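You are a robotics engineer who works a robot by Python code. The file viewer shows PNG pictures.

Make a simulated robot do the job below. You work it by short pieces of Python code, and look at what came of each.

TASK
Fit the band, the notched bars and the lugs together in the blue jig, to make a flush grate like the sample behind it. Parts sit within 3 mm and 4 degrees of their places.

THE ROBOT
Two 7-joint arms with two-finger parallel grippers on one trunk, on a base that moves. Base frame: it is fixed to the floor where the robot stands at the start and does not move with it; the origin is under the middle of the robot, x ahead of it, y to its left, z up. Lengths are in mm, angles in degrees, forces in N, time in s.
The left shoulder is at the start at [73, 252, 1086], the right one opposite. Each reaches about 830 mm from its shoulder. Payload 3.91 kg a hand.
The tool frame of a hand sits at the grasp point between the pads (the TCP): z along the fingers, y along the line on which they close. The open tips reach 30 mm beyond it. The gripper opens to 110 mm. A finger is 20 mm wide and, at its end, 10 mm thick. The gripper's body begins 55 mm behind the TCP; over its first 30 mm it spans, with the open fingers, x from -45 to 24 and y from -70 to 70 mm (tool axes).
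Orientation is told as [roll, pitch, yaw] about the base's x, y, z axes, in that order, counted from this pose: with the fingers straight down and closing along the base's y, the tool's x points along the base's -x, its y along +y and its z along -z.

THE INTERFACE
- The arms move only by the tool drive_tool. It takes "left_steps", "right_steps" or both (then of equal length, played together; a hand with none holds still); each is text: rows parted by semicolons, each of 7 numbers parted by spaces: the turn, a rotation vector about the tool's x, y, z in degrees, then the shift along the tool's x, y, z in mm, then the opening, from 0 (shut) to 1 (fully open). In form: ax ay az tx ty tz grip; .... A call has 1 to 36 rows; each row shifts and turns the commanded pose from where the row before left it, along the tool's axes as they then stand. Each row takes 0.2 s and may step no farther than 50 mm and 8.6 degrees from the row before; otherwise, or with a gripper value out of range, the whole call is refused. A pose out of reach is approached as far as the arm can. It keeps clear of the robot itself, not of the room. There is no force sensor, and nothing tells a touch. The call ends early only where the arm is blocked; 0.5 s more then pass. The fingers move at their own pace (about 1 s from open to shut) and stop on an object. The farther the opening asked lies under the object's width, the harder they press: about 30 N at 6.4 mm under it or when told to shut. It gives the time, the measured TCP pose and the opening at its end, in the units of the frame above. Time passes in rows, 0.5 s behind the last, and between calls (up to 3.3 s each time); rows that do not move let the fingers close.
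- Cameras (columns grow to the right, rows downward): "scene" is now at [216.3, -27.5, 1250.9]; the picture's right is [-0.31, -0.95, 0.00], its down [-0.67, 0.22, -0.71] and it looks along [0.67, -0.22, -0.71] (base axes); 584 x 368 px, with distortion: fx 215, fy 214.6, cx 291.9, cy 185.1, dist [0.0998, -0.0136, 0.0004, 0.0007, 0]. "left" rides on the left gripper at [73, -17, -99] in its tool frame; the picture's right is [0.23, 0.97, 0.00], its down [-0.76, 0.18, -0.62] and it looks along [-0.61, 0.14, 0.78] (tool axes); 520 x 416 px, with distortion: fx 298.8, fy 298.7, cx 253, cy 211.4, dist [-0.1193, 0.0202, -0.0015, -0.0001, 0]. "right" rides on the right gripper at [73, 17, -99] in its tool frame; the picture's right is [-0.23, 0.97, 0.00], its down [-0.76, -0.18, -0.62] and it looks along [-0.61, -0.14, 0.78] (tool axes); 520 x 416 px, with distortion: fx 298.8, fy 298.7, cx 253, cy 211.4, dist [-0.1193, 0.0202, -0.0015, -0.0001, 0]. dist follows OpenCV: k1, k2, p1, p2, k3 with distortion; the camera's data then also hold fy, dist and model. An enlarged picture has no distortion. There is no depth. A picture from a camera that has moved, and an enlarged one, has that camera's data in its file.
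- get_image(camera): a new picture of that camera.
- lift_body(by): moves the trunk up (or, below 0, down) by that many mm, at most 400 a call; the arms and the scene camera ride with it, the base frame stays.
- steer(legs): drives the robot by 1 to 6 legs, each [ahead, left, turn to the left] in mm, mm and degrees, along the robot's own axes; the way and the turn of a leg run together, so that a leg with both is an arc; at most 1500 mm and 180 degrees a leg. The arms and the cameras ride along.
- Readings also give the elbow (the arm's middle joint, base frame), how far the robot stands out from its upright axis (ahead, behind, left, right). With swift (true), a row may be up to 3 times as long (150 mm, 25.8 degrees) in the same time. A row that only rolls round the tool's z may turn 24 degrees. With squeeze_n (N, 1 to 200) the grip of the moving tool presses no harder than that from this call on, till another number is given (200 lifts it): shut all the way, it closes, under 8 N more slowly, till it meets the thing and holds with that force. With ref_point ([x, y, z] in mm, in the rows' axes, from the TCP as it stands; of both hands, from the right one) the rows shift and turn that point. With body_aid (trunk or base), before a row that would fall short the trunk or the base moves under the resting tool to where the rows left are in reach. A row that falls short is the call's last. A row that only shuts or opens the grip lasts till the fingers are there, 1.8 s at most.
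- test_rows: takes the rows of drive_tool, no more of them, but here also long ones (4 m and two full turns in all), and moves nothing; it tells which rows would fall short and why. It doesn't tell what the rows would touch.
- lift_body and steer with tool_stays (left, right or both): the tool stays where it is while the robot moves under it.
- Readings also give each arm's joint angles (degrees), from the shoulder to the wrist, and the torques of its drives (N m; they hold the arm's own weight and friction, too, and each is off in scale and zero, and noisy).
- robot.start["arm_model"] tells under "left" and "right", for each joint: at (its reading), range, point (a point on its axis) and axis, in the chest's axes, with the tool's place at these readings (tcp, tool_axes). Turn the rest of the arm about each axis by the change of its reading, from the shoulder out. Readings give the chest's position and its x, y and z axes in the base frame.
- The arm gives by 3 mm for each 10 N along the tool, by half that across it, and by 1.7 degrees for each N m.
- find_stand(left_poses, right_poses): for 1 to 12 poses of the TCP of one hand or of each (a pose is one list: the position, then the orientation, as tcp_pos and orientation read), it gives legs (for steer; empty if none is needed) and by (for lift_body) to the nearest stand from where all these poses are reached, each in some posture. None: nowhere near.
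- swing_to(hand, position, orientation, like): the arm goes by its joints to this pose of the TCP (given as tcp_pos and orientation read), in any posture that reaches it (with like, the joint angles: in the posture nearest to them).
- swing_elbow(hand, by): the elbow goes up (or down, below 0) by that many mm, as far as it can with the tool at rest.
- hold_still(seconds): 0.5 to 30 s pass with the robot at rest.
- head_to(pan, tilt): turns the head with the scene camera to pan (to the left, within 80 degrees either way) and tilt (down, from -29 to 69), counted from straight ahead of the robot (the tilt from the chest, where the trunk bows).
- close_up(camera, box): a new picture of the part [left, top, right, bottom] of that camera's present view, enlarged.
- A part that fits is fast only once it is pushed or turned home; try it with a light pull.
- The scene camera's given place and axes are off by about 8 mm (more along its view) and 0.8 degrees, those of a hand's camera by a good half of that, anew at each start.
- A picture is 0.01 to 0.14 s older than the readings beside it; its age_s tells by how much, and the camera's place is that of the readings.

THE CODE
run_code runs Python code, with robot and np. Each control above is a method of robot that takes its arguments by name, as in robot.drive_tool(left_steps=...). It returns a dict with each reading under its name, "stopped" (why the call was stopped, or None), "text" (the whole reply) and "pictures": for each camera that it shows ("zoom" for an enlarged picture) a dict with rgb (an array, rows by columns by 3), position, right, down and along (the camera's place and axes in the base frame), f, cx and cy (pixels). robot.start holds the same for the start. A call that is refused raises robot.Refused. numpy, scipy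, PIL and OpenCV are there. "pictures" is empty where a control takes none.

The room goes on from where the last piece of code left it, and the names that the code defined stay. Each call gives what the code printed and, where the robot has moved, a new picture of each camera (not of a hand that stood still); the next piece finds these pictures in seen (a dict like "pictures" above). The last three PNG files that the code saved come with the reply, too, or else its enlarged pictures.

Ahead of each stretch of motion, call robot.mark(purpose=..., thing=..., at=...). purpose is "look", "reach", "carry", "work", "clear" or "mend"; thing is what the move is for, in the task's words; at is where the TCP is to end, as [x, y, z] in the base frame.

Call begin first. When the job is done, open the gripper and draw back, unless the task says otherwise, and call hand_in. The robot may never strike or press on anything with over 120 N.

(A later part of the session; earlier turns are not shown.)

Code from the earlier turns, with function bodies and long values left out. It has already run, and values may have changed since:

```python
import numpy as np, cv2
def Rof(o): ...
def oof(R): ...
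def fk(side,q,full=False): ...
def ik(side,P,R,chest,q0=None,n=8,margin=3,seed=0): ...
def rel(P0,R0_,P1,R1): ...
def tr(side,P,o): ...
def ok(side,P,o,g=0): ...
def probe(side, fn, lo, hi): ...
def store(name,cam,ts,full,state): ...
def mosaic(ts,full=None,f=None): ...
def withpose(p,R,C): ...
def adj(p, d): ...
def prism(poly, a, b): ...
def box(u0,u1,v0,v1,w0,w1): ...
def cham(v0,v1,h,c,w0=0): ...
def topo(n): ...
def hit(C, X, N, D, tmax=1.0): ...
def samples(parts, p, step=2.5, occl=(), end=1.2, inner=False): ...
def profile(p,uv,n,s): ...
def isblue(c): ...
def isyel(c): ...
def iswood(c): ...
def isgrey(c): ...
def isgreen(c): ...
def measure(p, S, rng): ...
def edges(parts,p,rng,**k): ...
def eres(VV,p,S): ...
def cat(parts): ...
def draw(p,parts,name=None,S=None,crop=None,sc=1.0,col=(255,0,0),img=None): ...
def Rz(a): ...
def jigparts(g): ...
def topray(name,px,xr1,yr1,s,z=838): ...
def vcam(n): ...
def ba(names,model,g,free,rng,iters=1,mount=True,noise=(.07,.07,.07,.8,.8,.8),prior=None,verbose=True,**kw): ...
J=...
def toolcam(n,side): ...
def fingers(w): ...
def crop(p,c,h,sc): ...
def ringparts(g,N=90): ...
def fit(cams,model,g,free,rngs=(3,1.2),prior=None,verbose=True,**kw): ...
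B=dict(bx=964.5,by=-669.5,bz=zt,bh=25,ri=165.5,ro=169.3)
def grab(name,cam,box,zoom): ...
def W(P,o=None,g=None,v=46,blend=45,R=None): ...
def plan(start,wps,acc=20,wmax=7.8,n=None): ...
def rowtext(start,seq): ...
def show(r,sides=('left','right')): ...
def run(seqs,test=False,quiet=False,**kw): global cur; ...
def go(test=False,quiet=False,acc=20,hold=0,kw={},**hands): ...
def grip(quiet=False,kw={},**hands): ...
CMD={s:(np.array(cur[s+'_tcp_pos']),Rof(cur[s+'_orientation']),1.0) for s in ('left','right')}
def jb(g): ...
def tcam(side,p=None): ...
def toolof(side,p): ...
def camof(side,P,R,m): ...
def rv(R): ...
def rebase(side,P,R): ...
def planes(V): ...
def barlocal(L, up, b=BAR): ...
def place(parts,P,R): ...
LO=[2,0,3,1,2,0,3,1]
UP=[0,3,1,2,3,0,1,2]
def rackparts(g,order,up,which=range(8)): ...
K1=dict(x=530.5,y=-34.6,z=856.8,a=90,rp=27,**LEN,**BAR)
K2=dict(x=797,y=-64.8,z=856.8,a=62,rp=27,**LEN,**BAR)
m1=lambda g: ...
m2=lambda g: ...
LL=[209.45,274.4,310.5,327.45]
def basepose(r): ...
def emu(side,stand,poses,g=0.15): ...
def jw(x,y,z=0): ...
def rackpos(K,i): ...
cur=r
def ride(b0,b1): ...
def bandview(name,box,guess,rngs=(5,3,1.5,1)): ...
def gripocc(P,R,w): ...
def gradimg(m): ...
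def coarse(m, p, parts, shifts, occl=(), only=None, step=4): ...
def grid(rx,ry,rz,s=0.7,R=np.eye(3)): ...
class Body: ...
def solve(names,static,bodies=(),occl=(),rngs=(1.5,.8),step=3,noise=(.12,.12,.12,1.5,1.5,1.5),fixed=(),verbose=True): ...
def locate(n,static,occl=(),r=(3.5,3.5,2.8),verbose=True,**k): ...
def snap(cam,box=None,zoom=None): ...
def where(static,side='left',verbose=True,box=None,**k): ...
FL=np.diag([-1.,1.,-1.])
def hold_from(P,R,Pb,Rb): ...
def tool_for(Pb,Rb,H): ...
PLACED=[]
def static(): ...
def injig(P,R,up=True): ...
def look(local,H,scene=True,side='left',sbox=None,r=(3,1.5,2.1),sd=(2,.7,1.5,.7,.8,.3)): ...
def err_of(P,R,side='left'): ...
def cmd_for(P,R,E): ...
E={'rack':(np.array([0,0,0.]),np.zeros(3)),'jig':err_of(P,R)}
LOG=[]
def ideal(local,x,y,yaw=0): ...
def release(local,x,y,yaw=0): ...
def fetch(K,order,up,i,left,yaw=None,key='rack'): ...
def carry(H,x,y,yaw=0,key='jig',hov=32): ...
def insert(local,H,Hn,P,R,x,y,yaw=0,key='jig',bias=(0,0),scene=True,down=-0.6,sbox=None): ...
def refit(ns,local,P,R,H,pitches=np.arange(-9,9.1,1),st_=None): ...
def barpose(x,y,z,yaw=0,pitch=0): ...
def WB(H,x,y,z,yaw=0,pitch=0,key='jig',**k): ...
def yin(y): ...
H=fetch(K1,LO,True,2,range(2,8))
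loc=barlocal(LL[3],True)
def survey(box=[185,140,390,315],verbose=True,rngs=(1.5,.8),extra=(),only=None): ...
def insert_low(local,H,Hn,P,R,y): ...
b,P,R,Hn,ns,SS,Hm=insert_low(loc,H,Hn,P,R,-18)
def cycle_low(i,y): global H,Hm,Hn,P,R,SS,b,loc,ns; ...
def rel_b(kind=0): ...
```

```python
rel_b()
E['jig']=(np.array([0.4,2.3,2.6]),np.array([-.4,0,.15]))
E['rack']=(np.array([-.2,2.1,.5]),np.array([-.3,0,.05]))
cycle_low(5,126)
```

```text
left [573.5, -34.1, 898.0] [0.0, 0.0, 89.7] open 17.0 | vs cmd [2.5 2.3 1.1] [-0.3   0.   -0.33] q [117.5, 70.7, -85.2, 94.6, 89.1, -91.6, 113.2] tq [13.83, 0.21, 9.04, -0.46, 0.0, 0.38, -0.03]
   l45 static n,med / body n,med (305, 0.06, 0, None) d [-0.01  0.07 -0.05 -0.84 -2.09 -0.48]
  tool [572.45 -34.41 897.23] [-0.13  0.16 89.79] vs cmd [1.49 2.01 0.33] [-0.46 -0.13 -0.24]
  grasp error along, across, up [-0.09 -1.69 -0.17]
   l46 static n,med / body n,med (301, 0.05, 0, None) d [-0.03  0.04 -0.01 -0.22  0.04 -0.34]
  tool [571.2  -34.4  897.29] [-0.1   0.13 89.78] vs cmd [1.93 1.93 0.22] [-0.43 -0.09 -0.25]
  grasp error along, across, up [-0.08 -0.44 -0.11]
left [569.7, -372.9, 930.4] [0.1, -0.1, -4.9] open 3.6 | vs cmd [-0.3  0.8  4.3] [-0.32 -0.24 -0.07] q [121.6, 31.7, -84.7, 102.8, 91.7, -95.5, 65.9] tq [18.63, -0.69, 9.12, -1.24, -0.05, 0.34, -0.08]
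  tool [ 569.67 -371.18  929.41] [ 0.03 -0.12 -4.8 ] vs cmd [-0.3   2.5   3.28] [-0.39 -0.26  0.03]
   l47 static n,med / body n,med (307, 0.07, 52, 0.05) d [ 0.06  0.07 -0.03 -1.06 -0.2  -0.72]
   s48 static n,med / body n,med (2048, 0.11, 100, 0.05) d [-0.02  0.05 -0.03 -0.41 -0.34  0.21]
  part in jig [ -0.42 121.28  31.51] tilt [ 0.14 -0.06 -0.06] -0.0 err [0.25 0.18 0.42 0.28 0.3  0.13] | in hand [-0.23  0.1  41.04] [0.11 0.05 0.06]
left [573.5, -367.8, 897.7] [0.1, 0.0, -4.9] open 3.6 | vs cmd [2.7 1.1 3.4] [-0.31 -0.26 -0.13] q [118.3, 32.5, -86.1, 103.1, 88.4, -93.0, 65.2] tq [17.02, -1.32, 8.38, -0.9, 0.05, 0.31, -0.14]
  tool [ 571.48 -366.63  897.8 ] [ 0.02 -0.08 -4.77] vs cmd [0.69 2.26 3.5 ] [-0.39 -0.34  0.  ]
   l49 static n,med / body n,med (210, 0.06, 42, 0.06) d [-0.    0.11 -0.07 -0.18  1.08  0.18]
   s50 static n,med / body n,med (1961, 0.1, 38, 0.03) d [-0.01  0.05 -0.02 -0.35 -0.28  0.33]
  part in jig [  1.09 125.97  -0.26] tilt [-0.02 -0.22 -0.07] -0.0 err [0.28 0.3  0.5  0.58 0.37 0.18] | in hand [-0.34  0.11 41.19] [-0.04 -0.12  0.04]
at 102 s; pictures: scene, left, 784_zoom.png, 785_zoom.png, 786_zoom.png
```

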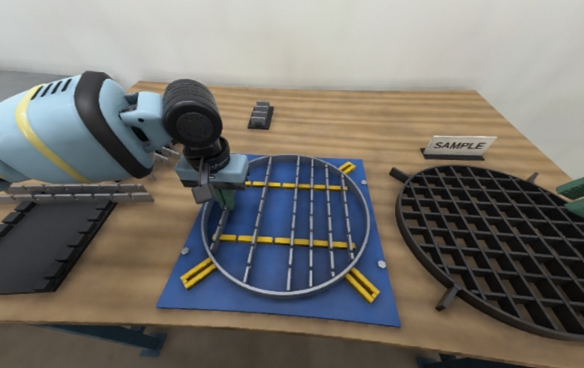

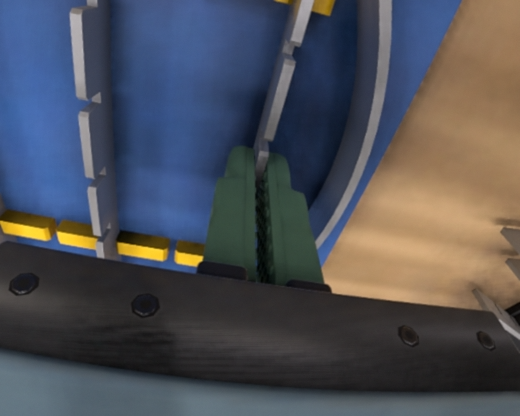

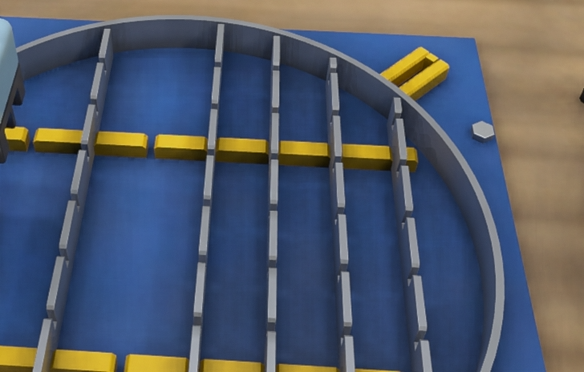

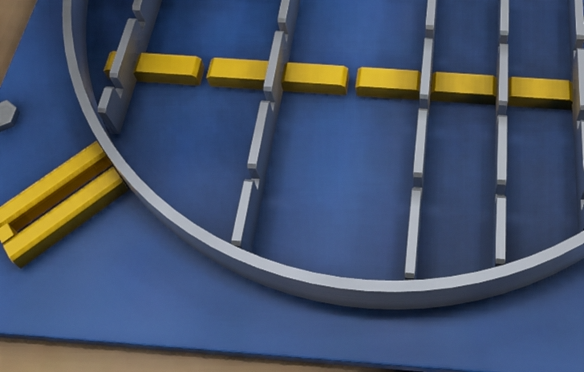

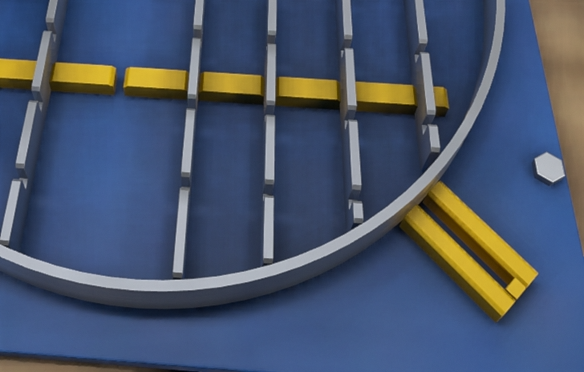

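```python
def nudge(dx,dy=0):
    global b,P,R,Hn,ns,SS
    d=Rz(J['yaw'])@[dx,dy,0.2]
    robot.mark(purpose='work',thing='notched bar',at=[float(x) for x in P+d])
    go(left=[W(CMD['left'][0]+d,v=3)],acc=8)
    b,P,R,Hn,ns,SS=look(loc,Hm)
nudge(-1.5)
```

```text
left [572.6, -367.5, 898.2] [0.1, 0.0, -4.9] open 3.6 | vs cmd [3.3 1.3 3.7] [-0.31 -0.26 -0.13] q [118.3, 32.5, -86.1, 103.3, 88.4, -93.1, 65.4] tq [17.06, -0.89, 8.14, 0.1, 0.19, 0.21, 0.03]
  tool [ 570.83 -366.72  897.42] [ 0.07 -0.05 -4.69] vs cmd [1.53 2.05 2.92] [-0.34 -0.31  0.08]
   l51 static n,med / body n,med (209, 0.07, 48, 0.1) d [ 0.08  0.06 -0.05 -0.47  0.84  0.33]
   s52 static n,med / body n,med (1963, 0.1, 46, 0.04) d [-0.01  0.05 -0.02 -0.33 -0.36  0.22]
  part in jig [  0.29 125.93  -0.32] tilt [ 0.29  0.02 -0.  ] -0.0 err [0.27 0.24 0.5  0.37 0.37 0.17] | in hand [-0.22  0.19 40.89] [0.22 0.1  0.04]
at 103 s; pictures: scene, 797_zoom.png, 798_zoom.png, 799_zoom.png
```

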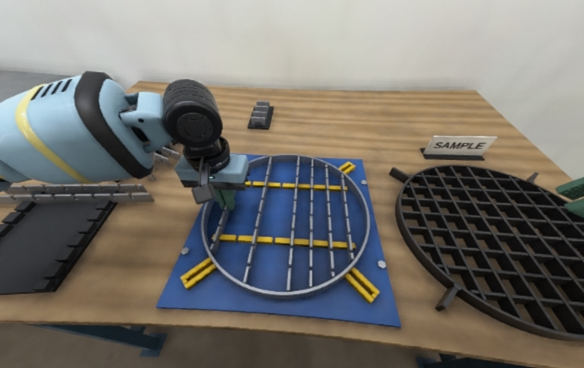

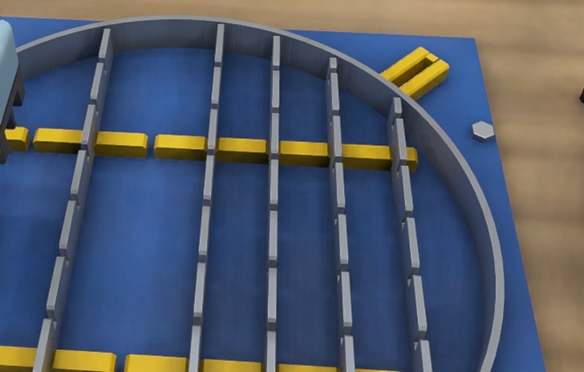

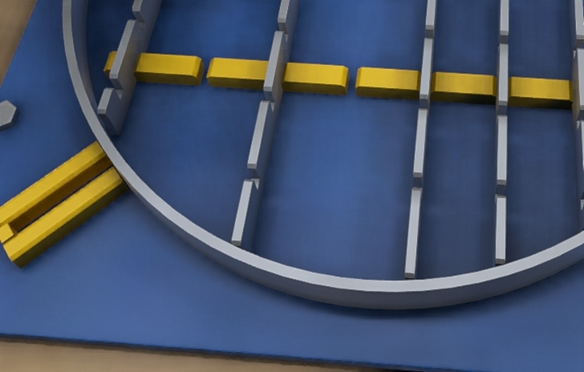

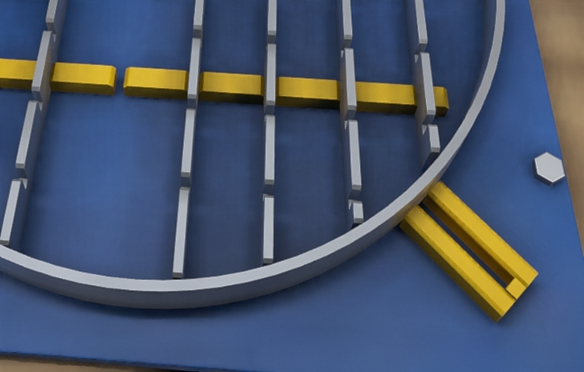

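```python
def insert_low(local,H,Hn,P,R,y):
    E2=err_of(P,R); LOG.append(('jig',y,E2)); E0=E['jig']
    E['jig']=(E2[0]*[.35,.6,.5]+E0[0]*[.65,.4,.5],(E2[1]+E0[1])/2)
    Hm=((H[0]+Hn[0])/2,H[1]); Hm[0][1]=Hn[0][1]/2
    robot.mark(purpose='carry',thing='notched bar',at=[float(v) for v in tool_for(*barpose(0,y,0),Hm)[0]])
    go(left=[WB(Hm,0,yin(y),28,v=5,blend=1),WB(Hm,0,yin(y),21,v=6,blend=2),WB(Hm,0,y,16.5,v=6,blend=2),WB(Hm,0,y,-0.5,v=5.5)],acc=8)
    return look(local,Hm)+(Hm,)
rel_b()
E['jig']=(np.array([0.75,2.1,3.2]),np.array([-.4,-.05,.05]))
E['rack']=(np.array([1.0,2.1,.4]),np.array([-.35,-.05,-.05]))
cycle_low(6,18)
```

```text
left [597.8, -33.7, 899.7] [0.1, 0.0, 90.0] open 16.8 | vs cmd [1.1 2.7 2.7] [-0.35  0.05 -0.13] q [115.6, 66.2, -83.3, 88.1, 88.0, -92.2, 111.3] tq [14.78, 0.31, 8.89, -0.03, -0.04, 0.41, 0.03]
   l53 static n,med / body n,med (181, 0.06, 0, None) d [ 0.01 -0.05 -0.02 -0.43 -0.93 -0.59]
  tool [597.79 -34.35 897.61] [ 0.05 -0.02 90.06] vs cmd [1.05 2.03 0.61] [-0.33  0.   -0.07]
  grasp error along, across, up [-0.07 -0.05  0.21]
left [560.6, -486.7, 928.3] [0.3, 0.3, -4.7] open 3.8 | vs cmd [0.4 2.4 2.5] [-0.07  0.24  0.03] q [121.4, 13.6, -85.3, 93.0, 91.0, -95.2, 74.3] tq [19.68, -0.98, 9.62, -0.39, 0.0, 0.37, -0.08]
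  tool [ 559.95 -486.4   928.48] [ 0.15  0.15 -4.73] vs cmd [-0.21  2.7   2.63] [-0.24  0.1   0.  ]
   l54 static n,med / body n,med (865, 0.13, 77, 0.08) d [-0.    0.01  0.02 -1.46  0.8  -0.39]
   s55 static n,med / body n,med (1622, 0.12, 142, 0.09) d [-0.07  0.05 -0.03 -0.49 -0.76  0.25]
  part in jig [-1.37  5.66 31.01] tilt [0.15 0.32 0.2 ] 0.0 err [0.26 0.11 0.52 0.22 0.29 0.06] | in hand [ 0.18  0.06 40.63] [-0.02  0.19  0.23]
left [563.2, -475.3, 899.2] [0.2, 0.0, -4.7] open 3.8 | vs cmd [1.5 1.2 4.9] [-0.11  0.02  0.01] q [118.5, 15.6, -86.8, 94.4, 88.0, -93.0, 73.5] tq [19.53, -0.69, 9.33, -0.14, -0.07, 0.4, -0.01]
  tool [ 562.56 -474.22  898.14] [ 0.15  0.06 -4.68] vs cmd [0.89 2.3  3.79] [-0.15  0.08  0.03]
   l56 static n,med / body n,med (501, 0.14, 63, 0.06) d [ 0.15 -0.01 -0.05 -1.16 -0.1   0.7 ]
   s57 static n,med / body n,med (1527, 0.1, 85, 0.07) d [-0.04  0.05 -0.02 -0.42 -0.56  0.25]
  part in jig [ 0.47 18.19  0.22] tilt [0.31 0.14 0.16] 0.0 err [0.27 0.14 0.62 0.27 0.35 0.08] | in hand [ 0.02  0.22 41.09] [0.15 0.06 0.16]
at 114 s; pictures: scene, left, 834_zoom.png, 835_zoom.png, 836_zoom.png
```

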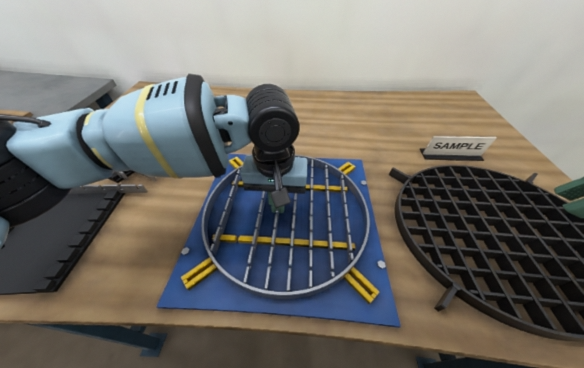

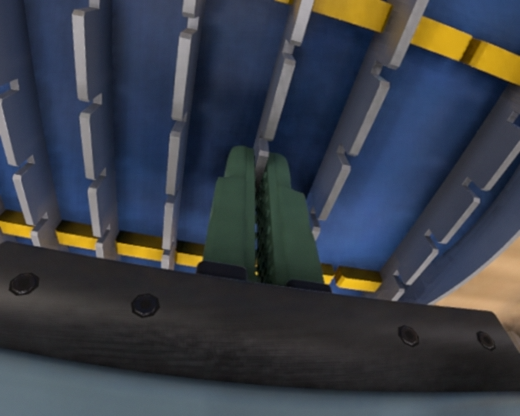

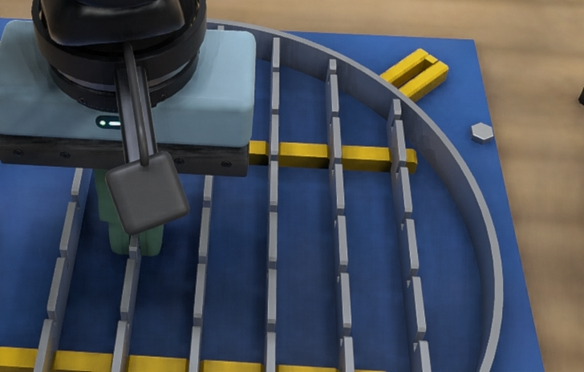

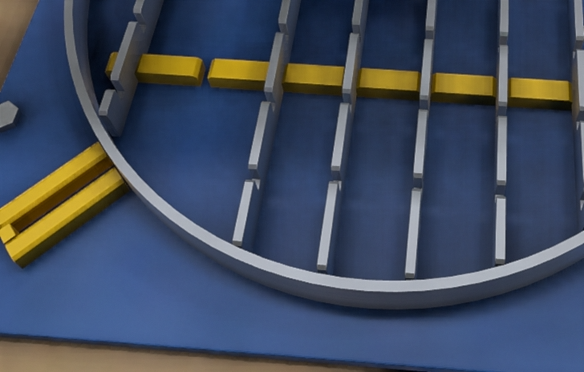

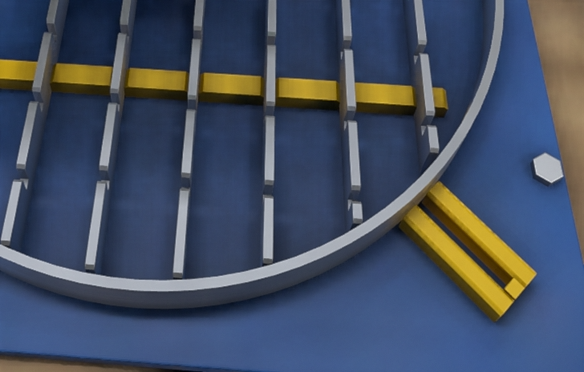

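```python
rel_b()
E['jig']=(np.array([0.8,2.2,3.3]),np.array([-.3,-.05,.05]))
E['rack']=(np.array([1.1,2.0,.5]),np.array([-.35,-.05,-.05]))
cycle_low(7,90)
```

```text
left [624.9, -34.0, 897.6] [0.0, -0.3, 90.1] open 16.7 | vs cmd [1.3 2.3 0.7] [-0.05 -0.05 -0.03] q [119.2, 61.9, -87.0, 81.3, 88.8, -91.4, 109.1] tq [16.78, -0.3, 8.94, -0.17, 0.1, 0.25, -0.03]
   l58 static n,med / body n,med (113, 0.07, 0, None) d [ 0.04 -0.03 -0.05  0.15 -0.7   0.06]
  tool [624.59 -34.8  895.55] [-0.16 -0.22 90.21] vs cmd [ 0.98  1.45 -1.35] [-0.13 -0.21  0.08]
  grasp error along, across, up [-0.55  0.12 -1.85]
left [568.7, -408.4, 927.0] [-0.3, -0.2, -4.6] open 3.5 | vs cmd [2.7 3.  3.3] [-0.6  -0.01  0.13] q [120.2, 26.1, -84.4, 100.4, 90.5, -95.1, 69.3] tq [19.61, -1.09, 9.72, -0.71, 0.11, 0.27, -0.05]
  tool [ 567.94 -408.23  925.23] [-0.43 -0.23 -4.52] vs cmd [1.95 3.19 1.55] [-0.73 -0.02  0.21]
   l59 static n,med / body n,med (573, 0.12, 79, 0.04) d [-0.04 -0.02 -0.1   0.1   0.17 -0.48]
   s60 static n,med / body n,med (2044, 0.12, 101, 0.06) d [-0.04  0.05 -0.03 -0.49 -0.45  0.16]
  part in jig [ 1.06 83.9  28.08] tilt [-0.31 -0.1   0.21] 0.0 err [0.25 0.14 0.48 0.24 0.29 0.11] | in hand [-0.39  0.14 40.32] [0.1  0.12 0.04]
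left [569.3, -403.0, 898.4] [0.2, -0.2, -4.6] open 3.5 | vs cmd [3.1 2.1 4.8] [-0.3  -0.03  0.21] q [117.6, 27.0, -85.9, 101.3, 87.5, -93.3, 69.0] tq [17.78, -1.01, 8.6, -0.08, 0.02, 0.34, -0.01]
  tool [ 567.51 -402.4   896.99] [ 0.11 -0.25 -4.55] vs cmd [1.35 2.69 3.34] [-0.4  -0.07  0.26]
   l61 static n,med / body n,med (394, 0.13, 42, 0.04) d [ 0.07  0.06 -0.13 -0.14  0.82  0.33]
   s62 static n,med / body n,med (2038, 0.11, 61, 0.06) d [-0.03  0.06 -0.02 -0.53 -0.47  0.28]
  part in jig [ 0.1  90.06  0.07] tilt [ 0.29 -0.    0.18] 0.0 err [0.28 0.23 0.56 0.38 0.37 0.15] | in hand [-0.33  0.13 40.09] [0.18 0.24 0.03]
at 125 s; pictures: scene, left, 871_zoom.png, 872_zoom.png, 873_zoom.png
```

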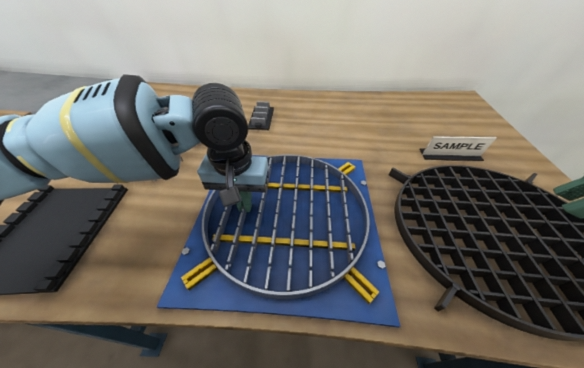

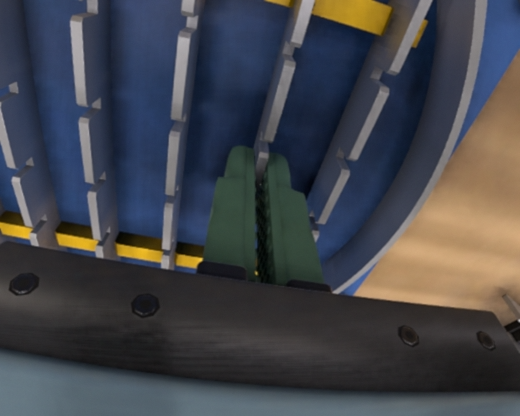

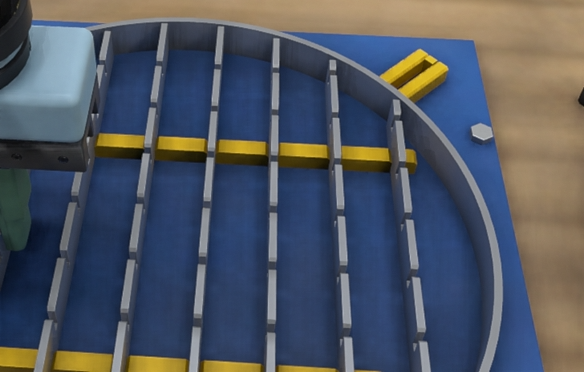

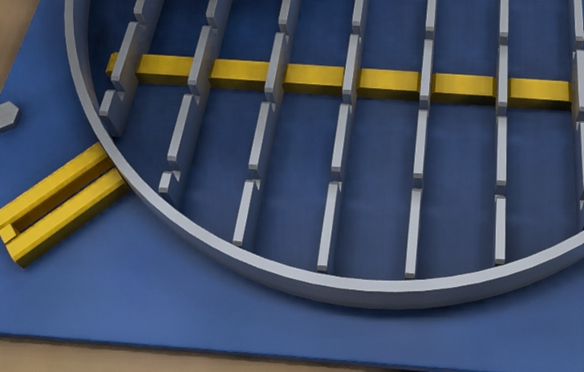

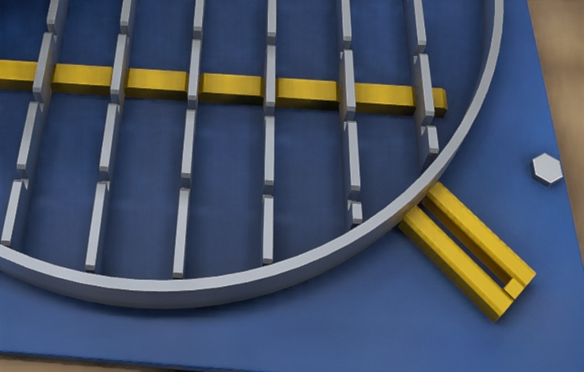

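```python
def emu2(side,stand,poses,g=0.15):
    t=emu(side,stand,poses,g); return 'ok' if 'every' in t else t[28:150]
ya=K2['a']-180; yp=J['yaw']-90
def cyc(i,x):
    a=rackpos(K2,i); b_=jw(x,0)
    return [[a[0],a[1],951,0,0,ya],[a[0],a[1],897,0,0,ya],[a[0],a[1],961,0,0,ya],[b_[0],b_[1],961,0,0,yp],[b_[0],b_[1],897,0,0,yp],[b_[0],b_[1],947,0,0,yp]]
for stand in ([70.5,-496,.44],[190,-470,0],[200,-450,0],[180,-430,0],[200,-480,-5],[180,-440,-8],[170,-420,-12]):
    print(stand)
    for i,x in ((0,-126),(2,-90),(1,-18),(6,90),(7,54),(5,126)):
        print('   ',i,x,emu2('left',stand,cyc(i,x)))
```

```text
[70.5, -496, 0.44]
    0 -126 ok
    2 -90 row 1, 2, 3 (row 1: the arm is stretched; short by 13.0 mm and 3.0 degrees; another posture of the arm reaches the last po
    1 -18 ok
    6 90 row 1, 2, 3, 4 (row 1: the arm is stretched; short by 111.0 mm and 29.0 degrees; another posture of the arm reaches the la
    7 54 row 1, 2, 3, 4 (row 1: the arm is stretched; short by 133.0 mm and 34.0 degrees; another posture of the arm reaches the la
    5 126 row 1, 2, 3, 4 (row 1: the arm is stretched; short by 87.0 mm and 23.0 degrees; another posture of the arm reaches the las
[190, -470, 0]
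    0 -126 row 4, 5, 6 (row 4: the arm would meet the robot's body; short by 20.0 mm and 1.0 degrees; the last pose is in reach with 
    2 -90 ok
    1 -18 ok
    6 90 ok
    7 54 ok
    5 126 ok
[200, -450, 0]
    0 -126 row 4, 5, 6 (row 4: the arm would meet the robot's body; short by 41.0 mm and 2.0 degrees; the last pose is in reach with 
    2 -90 ok
    1 -18 ok
    6 90 ok
    7 54 ok
    5 126 ok
[180, -430, 0]
    0 -126 row 6 (row 6: the arm would meet the robot's body; short by 5.0 mm and 0.0 degrees; the last pose is in reach with the tru
    2 -90 ok
    1 -18 ok
    6 90 ok
    7 54 ok
    5 126 ok
[200, -480, -5]
    0 -126 row 4, 5, 6 (row 4: the arm would meet the robot's body; short by 50.0 mm and 2.0 degrees; the last pose is in reach with 
    2 -90 ok
    1 -18 ok
    6 90 ok
    7 54 ok
    5 126 ok
[180, -440, -8]
    0 -126 ok
    2 -90 ok
    1 -18 ok
    6 90 ok
    7 54 ok
    5 126 ok
[170, -420, -12]
    0 -126 ok
    2 -90 ok
    1 -18 ok
    6 90 ok
    7 54 ok
    5 126 ok
at 125 s; pictures: scene
```

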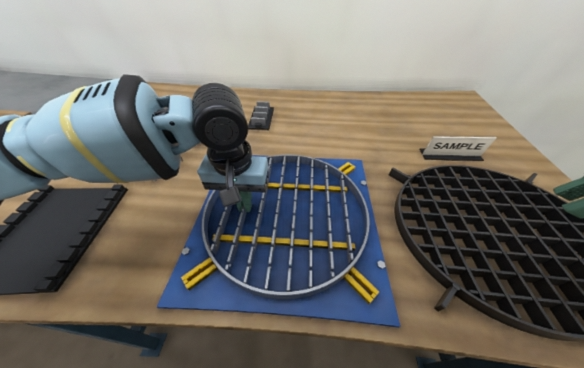

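```python
rel_b()
GZ=43.5
stand=np.array([175,-430,-10.]); b0=basepose(cur)
Pw=rackpos(K2,1)+[0,0,GZ+52]; Rw=Rz(ya)@FL
Q=Rz(b0[2]-stand[2]); Pn=Q@(Pw-[stand[0],stand[1],0])+[b0[0],b0[1],0]; Rn=Q@Rw
Pn,Rn=cmd_for(Pn,Rn,E['rack']); print(Pn,oof(Rn),b0)
P0=CMD['left'][0]
robot.mark(purpose='reach',thing='notched bar',at=[float(v) for v in rackpos(K2,1)+[0,0,GZ]])
r=go(left=[W(P0+[0,0,54],v=28,blend=(32,70)),W(Pn,R=Rn)])
s,bb,bs=survey()
```

```text
[549.79357909  -6.23669439 953.2488831 ] [  -0.24347503    0.0575538  -107.8392848 ] [  70.00164609 -497.23318749    0.43543954]
left [551.5, -4.5, 954.2] [0.1, -0.4, -107.6] open 16.5 | vs cmd [1.7 1.7 1. ] [-0.54 -0.19  0.24] q [116.8, 74.8, -76.1, 94.9, 90.3, -100.3, -87.9] tq [13.13, -0.62, 8.8, -0.38, -0.1, 0.27, -0.02]
   band [-0.13  0.18  0.01] [-0.02 -0.01  4.68] 0.0 err [0.03 0.02 0.05] [(762, 0.04)]
   part 1 [ -0.37 -54.48   0.  ] [-0.08  0.01 -0.18] -0.0 err [0.54 0.17 0.29] [(254, 0.57)]
   part 2 [   0.17 -125.68   -0.02] [-0.06 -0.01 -0.19] -0.0 err [0.23 0.1  0.28] [(98, 0.03)]
   part 3 [  0.28 -17.61  -0.01] [ 0.16  0.01 -0.14] -0.0 err [0.39 0.11 0.29] [(243, 0.33)]
   part 4 [ -0.13 -89.91  -0.01] [-0.15  0.02  0.17] 0.0 err [0.22 0.08 0.28] [(136, 0.06)]
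   part 5 [-0.99 53.81 -0.05] [0.05 0.01 0.1 ] 0.0 err [0.22 0.09 0.28] [(138, 0.05)]
   part 6 [ -0.25 125.77  -0.08] [ 0.11 -0.03 -0.07] -0.0 err [0.23 0.13 0.28] [(99, 0.04)]
   part 7 [ 0.55 18.05 -0.02] [0.1  0.02 0.11] 0.0 err [0.22 0.07 0.28] [(164, 0.06)]
   part 8 [ 0.1  89.92 -0.06] [0.08 0.04 0.19] 0.0 err [0.22 0.11 0.28] [(118, 0.04)]
at 130 s; pictures: scene, left, 925_zoom.png, 926_zoom.png, 927_zoom.png
```

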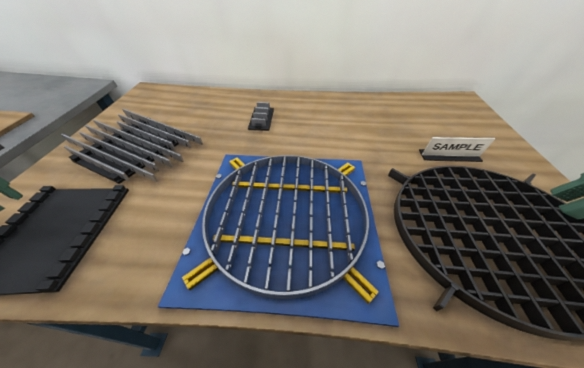

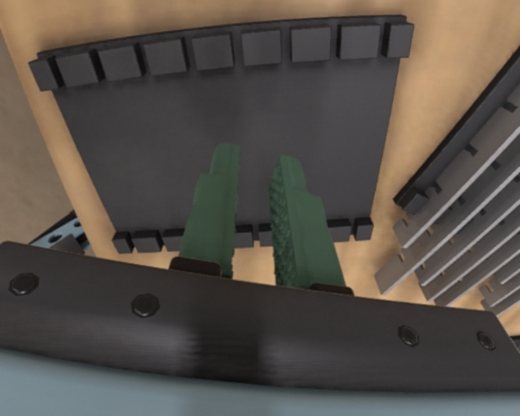

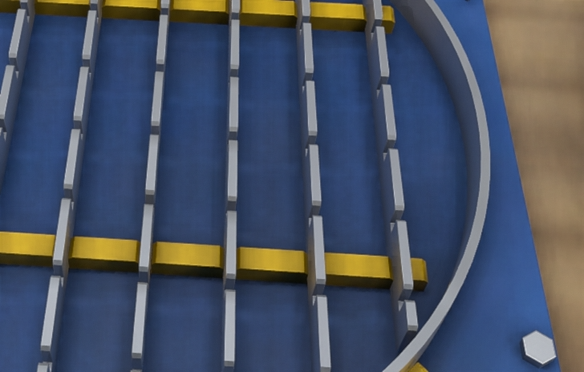

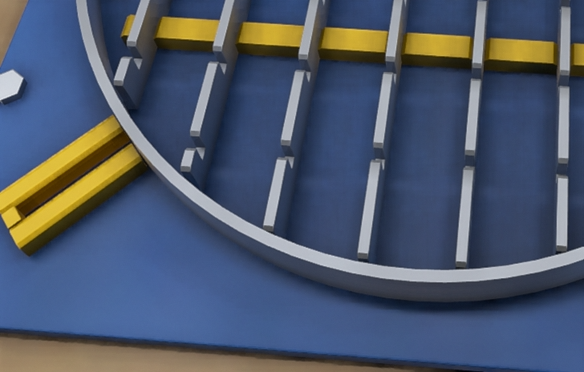

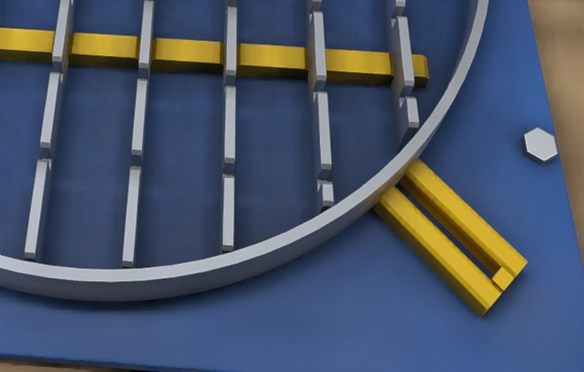

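```python
def drive(stand):
    global cur
    b0=basepose(cur); th=stand[2]-b0[2]; h=np.radians(th)/2
    d=Rz(-b0[2]-th/2)@np.r_[np.array(stand[:2])-b0[:2],0]/(np.sinc(h/np.pi))
    r=robot.steer(legs=[[round(float(d[0]),1),round(float(d[1]),1),round(float(th),2)]]); cur=r; b1=basepose(r)
    print('base',b1.round(1),r['stopped']); ride(b0,b1); show(r); return r
r=drive(stand)
n,P,R,S=where(rackparts(K2,UP,False,range(6)),r=(4.9,4.9,3.5))
draw(vcam(n),m2(K2),'a.png',S=S);
```

```text
base [ 176.  -428.8  -10. ] None
left [737.6, -32.7, 953.7] [0.2, -0.4, -117.9] open 16.5 | vs cmd [-0.  -0.4  0.5] [-0.61 -0.18  0.35] q [116.9, 74.8, -76.1, 94.9, 90.3, -100.3, -87.8] tq [12.59, -0.24, 9.01, -0.43, 0.02, 0.25, -0.05]
right [495.8, -845.5, 1049.9] [-0.3, -19.7, 59.6] open 16.7 | vs cmd [-1.1  0.4 -0.1] [-0.4  -0.09 -0.09] q [108.8, 83.1, -50.1, 122.9, 113.6, -96.3, -24.6] tq [8.19, 2.79, 6.96, -1.33, 0.08, 0.21, 0.03]
   l64 static n,med / body n,med (725, 0.04, 0, None) d [ 0.02 -0.09 -0.04 -0.37  1.72  0.58]
  tool [736.44 -31.92 953.78] [  -0.11   -0.38 -117.87] vs cmd [-1.2   0.37  0.53] [-0.45  0.09  0.37]
at 132 s; pictures: scene, right, left, a.png
```

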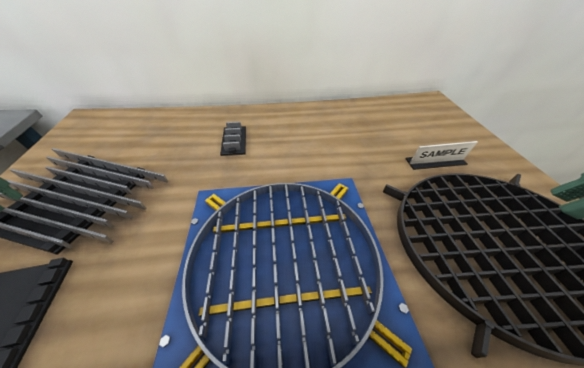

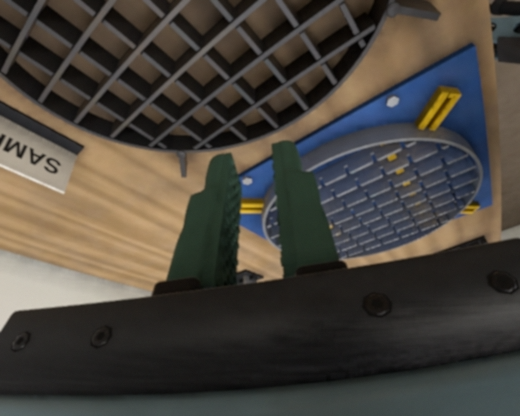

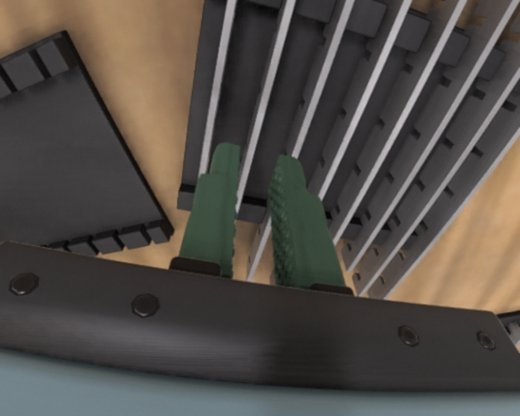

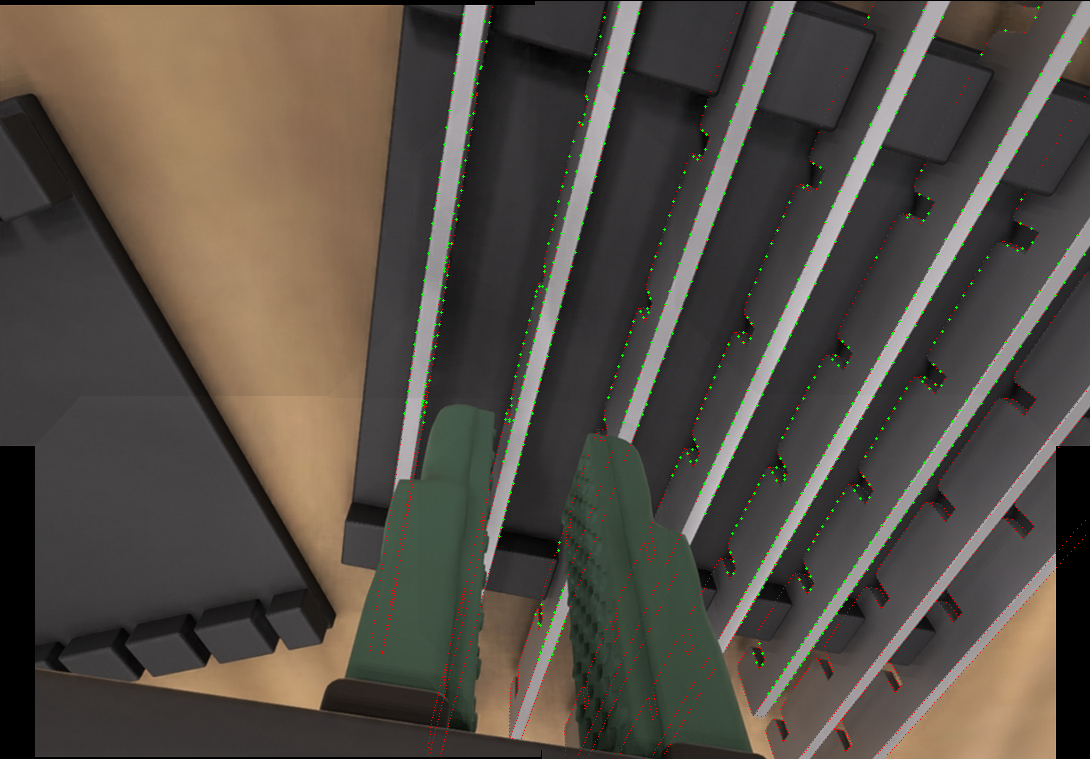

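```python
def fetch(K,order,up,i,left,yaw=None,key='rack',lift=True):
    Pb,Rb=rackpos(K,i),Rz(K['a'] if yaw is None else yaw)
    Pg,Rg=cmd_for(Pb+[0,0,GZ],Rb@FL,E[key]); P0=CMD['left'][0]
    robot.mark(purpose='reach',thing='notched bar',at=[float(v) for v in Pb+[0,0,GZ]])
    if lift: go(left=[W(P0+[0,0,50],v=28,blend=(29,70)),W(Pg+[0,0,54],R=Rg,blend=(70,30)),W(Pg,v=18)])
    else: go(left=[W(Pg+[0,0,30],R=Rg,v=28,blend=5),W(Pg,v=18)])
    st_=rackparts(K,order,up,[j for j in left if abs(j-i)<=5])
    n,P,R,S=where(st_,r=(4.2,4.2,3.5)); e=Rb.T@(P-Pb)-[0,0,GZ]; print('  grasp error along, across, up',e.round(2))
    E[key]=err_of(P,R); LOG.append((key,i,E[key]))
    if abs(e[1])>1.4 or abs(e[0])>3 or abs(e[2])>1.9:
        go(left=[W(CMD['left'][0]-Rb@e,v=4)],acc=8,quiet=True)
        n,P,R,S=where(st_); print('  grasp error along, across, up',(Rb.T@(P-Pb)-[0,0,GZ]).round(2))
    return hold_from(P,R,Pb,Rb)
E['rack2']=err_of(P,R)
E['jig2']=(E['rack2'][0]+[0,0,2.0],np.array([-.4,0,.2]))
H=fetch(K2,UP,False,1,range(8),yaw=ya,key='rack2',lift=False)
loc=barlocal(LL[3],False)
INU={18:12,54:9,90:7,126:7}
def xin(x): return x-np.sign(x)*INU[abs(x)]
carry(H,xin(-18),0,yaw=-90,key='jig2',hov=33)
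SB=[150,170,420,368]
b,P,R,Hn,ns,SS=look(loc,H,sbox=SB)
for i,n in enumerate(ns): draw(vcam(n),static()+b.parts(),'ab'[i]+'.png',S=SS[n],sc=.8 if i==0 else 1.1)
```

```text
left [738.4, -34.8, 900.5] [0.2, 0.0, -118.2] open 16.5 | vs cmd [ 0.2 -1.7  1.1] [-0.54 -0.08  0.37] q [110.7, 75.2, -77.9, 96.1, 87.8, -92.7, -87.6] tq [12.46, 0.97, 9.19, 0.02, -0.07, 0.31, 0.02]
   l65 static n,med / body n,med (551, 0.04, 0, None) d [-0.07 -0.05 -0.01 -0.14  1.23  1.49]
  tool [737.17 -34.12 899.94] [   0.01   -0.04 -118.19] vs cmd [-1.05 -0.98  0.57] [-0.48  0.1   0.38]
  grasp error along, across, up [1.11 0.78 0.04]
left [557.9, -493.5, 937.4] [0.1, -0.3, -94.6] open 3.8 | vs cmd [ 2.2 -0.5  6.5] [-0.67 -0.08  0.28] q [119.6, 15.3, -83.0, 113.6, 91.9, -96.3, 13.8] tq [17.4, -0.97, 9.52, -0.56, 0.03, 0.27, -0.05]
  tool [ 558.8  -492.12  936.36] [  0.03  -0.3  -94.5 ] vs cmd [3.11 0.85 5.51] [-0.66 -0.01  0.38]
   l66 static n,med / body n,med (929, 0.12, 75, 0.05) d [ 0.    0.08 -0.01  0.91  0.75  0.52]
   s67 static n,med / body n,med (1476, 0.09, 275, 0.03) d [-0.01  0.02 -0.02 -0.48 -0.06 -0.13]
  part in jig [-1.55  0.81 36.27] tilt [ 0.14 -0.18  0.21] -90.0 err [0.11 0.07 0.17 0.13 0.14 0.06] | in hand [ 1.34  0.18 43.23] [0.1  0.1  0.02]
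at 137 s; pictures: scene, left, a.png, b.png
```

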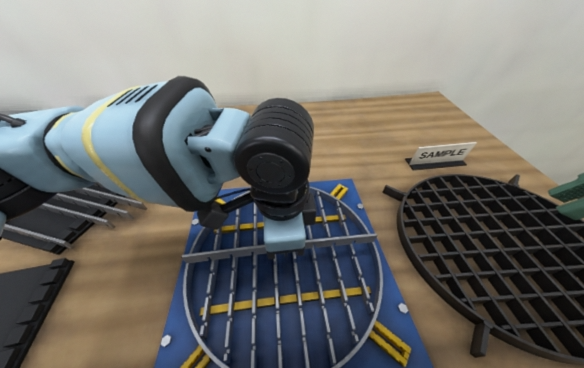

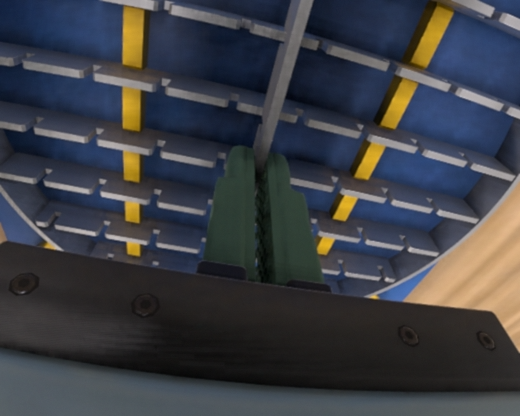

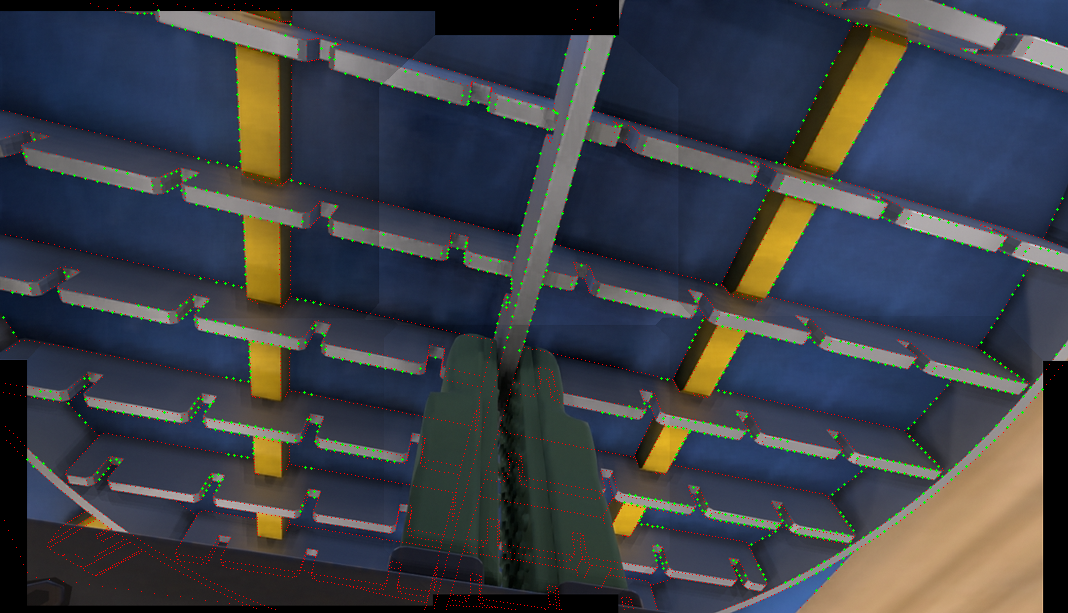

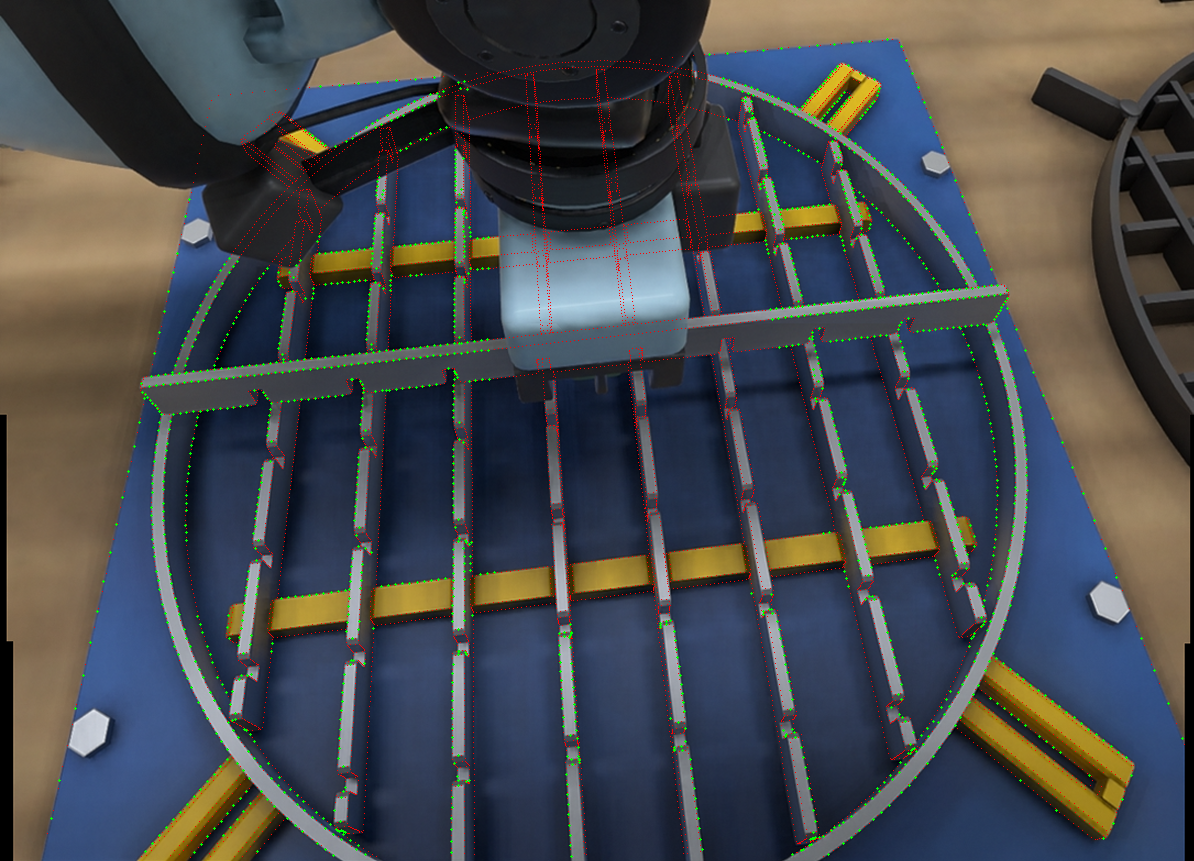

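```python
E['jig2']=err_of(P,R); LOG.append(('jig2',-18,E['jig2']))
Hm=((H[0]*.3+Hn[0]*.7),H[1]); Hm[0][1]=Hn[0][1]/2
k2=dict(yaw=-90,key='jig2'); x=-18
robot.mark(purpose='carry',thing='notched bar',at=[float(v) for v in tool_for(*barpose(x,0,0,-90),Hm)[0]])
go(left=[WB(Hm,xin(x),0,29,v=6,blend=1.5,**k2),WB(Hm,xin(x),0,19.5,v=5,blend=1.5,**k2),WB(Hm,x,0,17,v=5,**k2)],acc=8)
b,P,R,Hn,ns,SS=look(loc,Hm,sbox=SB)
```

```text
left [542.4, -493.1, 917.6] [0.3, -0.1, -94.6] open 3.8 | vs cmd [ 3.1 -0.5  5.9] [-0.73 -0.32  0.47] q [117.6, 14.6, -84.8, 116.3, 89.4, -95.3, 17.0] tq [16.16, -2.72, 9.05, -0.04, 0.17, 0.72, 0.06]
  tool [ 542.21 -492.38  916.15] [  0.11  -0.15 -94.55] vs cmd [2.86 0.19 4.48] [-0.77 -0.12  0.52]
   l68 static n,med / body n,med (767, 0.14, 71, 0.06) d [-0.07  0.07  0.01  0.59  1.09 -0.75]
   s69 static n,med / body n,med (1340, 0.1, 243, 0.03) d [-0.01  0.02 -0.02 -0.58 -0.01 -0.11]
  part in jig [-17.98  -2.65  15.72] tilt [0.37 0.09 0.18] -90.0 err [0.27 0.13 0.35 0.15 0.27 0.11] | in hand [-0.6   0.24 43.51] [0.22 0.21 0.03]
at 139 s; pictures: scene, left, 973_zoom.png, 974_zoom.png, 975_zoom.png
```

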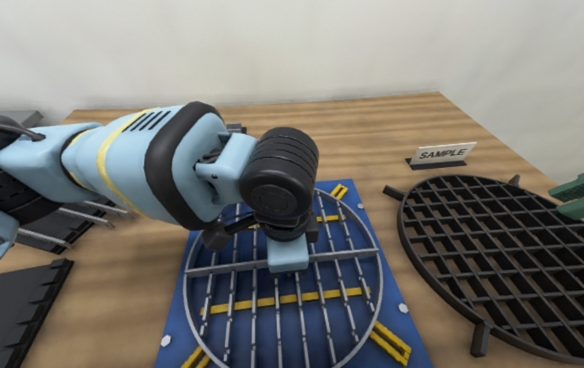

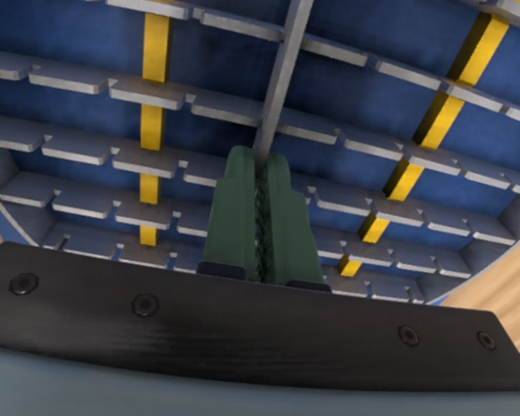

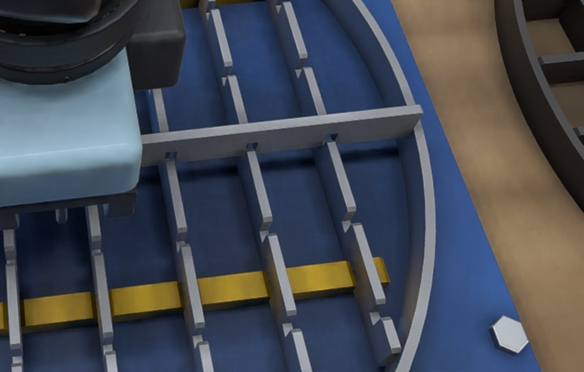

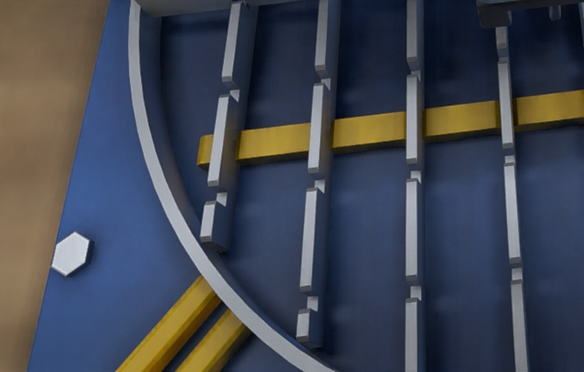

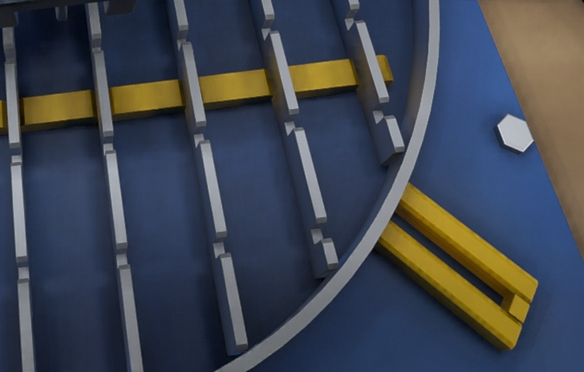

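```python
occ=gripocc(P,R,cur['left_opening'])
b=Body(loc,P+R@Hm[0],R@Hm[1],(.6,.7,1.,.7,.8,.3))
SS,info=solve(ns,static(),[b],occ,rngs=(1.2,.8),step=2.5)
print(injig(b.P,b.R),R.T@(b.P-P))
draw(vcam(ns[1]),static()+b.parts(),'a.png',S=SS[ns[1]],sc=2.5,crop=[560,250,1000,450]);
```

```text
l68 static n,med / body n,med (768, 0.14, 67, 0.05) d [-0.07  0.08  0.01  0.57  1.1  -0.73]
   s69 static n,med / body n,med (1343, 0.1, 273, 0.03) d [-0.01  0.02 -0.02 -0.59 -0.02 -0.1 ]
(array([-18.01296582,  -0.67904114,  15.79253153]), array([ 0.36948728, -0.00977054,  0.13711181]), np.float64(-90.0)) [ 1.36669876  0.21217385 43.4377324 ]
at 139 s; pictures: a.png
```

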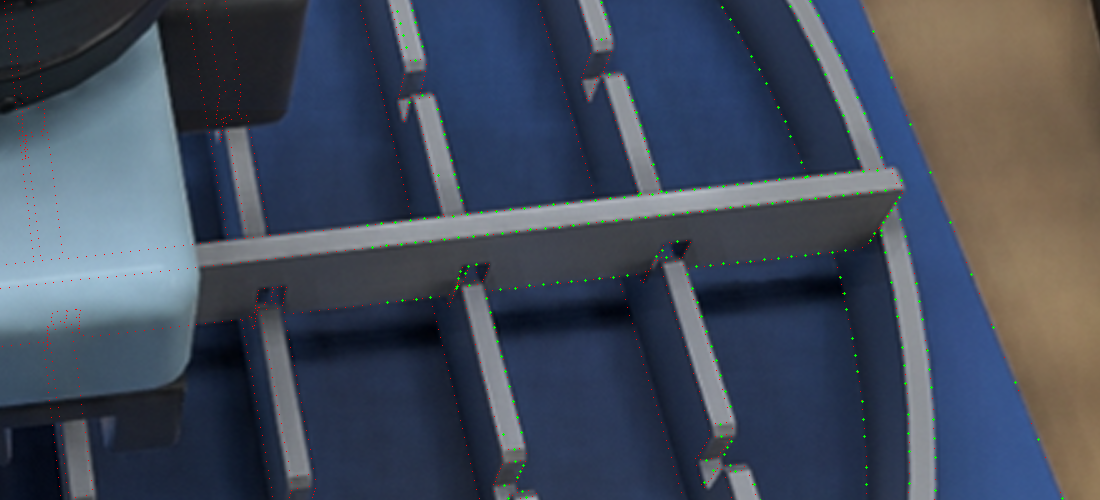

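```python
def lookup(H): return look(loc,H,sbox=SB,r=(0,1,1.5),sd=(.7,.7,1.2,.7,.8,.3))
E2=err_of(P,R); E['jig2']=(E2[0]*[.8,.8,.5]+E['jig2'][0]*[.2,.2,.5],(E2[1]+E['jig2'][1])/2)
robot.mark(purpose='work',thing='notched bar',at=[float(v) for v in tool_for(*barpose(x,0,0,-90),Hm)[0]])
go(left=[WB(Hm,x,0,-1.2,v=4.5,**k2)],acc=8)
b,P,R,Hn,ns,SS=lookup(Hm)
```

```text
left [541.9, -493.0, 901.3] [0.2, -0.1, -94.7] open 3.8 | vs cmd [ 2.3 -1.   7.3] [-0.77 -0.29  0.44] q [116.0, 14.7, -86.3, 116.4, 87.4, -94.2, 16.8] tq [16.18, -1.14, 8.93, -0.07, 0.0, 0.52, -0.06]
  tool [ 541.9  -492.16  899.79] [  0.06  -0.03 -94.54] vs cmd [ 2.31 -0.14  5.77] [-0.68 -0.15  0.6 ]
   l70 static n,med / body n,med (567, 0.12, 49, 0.06) d [ 0.06  0.19 -0.04  0.4   0.99 -0.53]
   s71 static n,med / body n,med (1321, 0.09, 143, 0.02) d [-0.02  0.04 -0.02 -0.69 -0.13  0.13]
  part in jig [-18.53  -0.41  -0.09] tilt [ 0.21 -0.18  0.07] -90.0 err [0.32 0.24 0.36 0.53 0.38 0.15] | in hand [ 1.32  0.14 42.96] [ 0.1  -0.24 -0.09]
at 140 s; pictures: scene, left, 988_zoom.png, 989_zoom.png, 990_zoom.png
```

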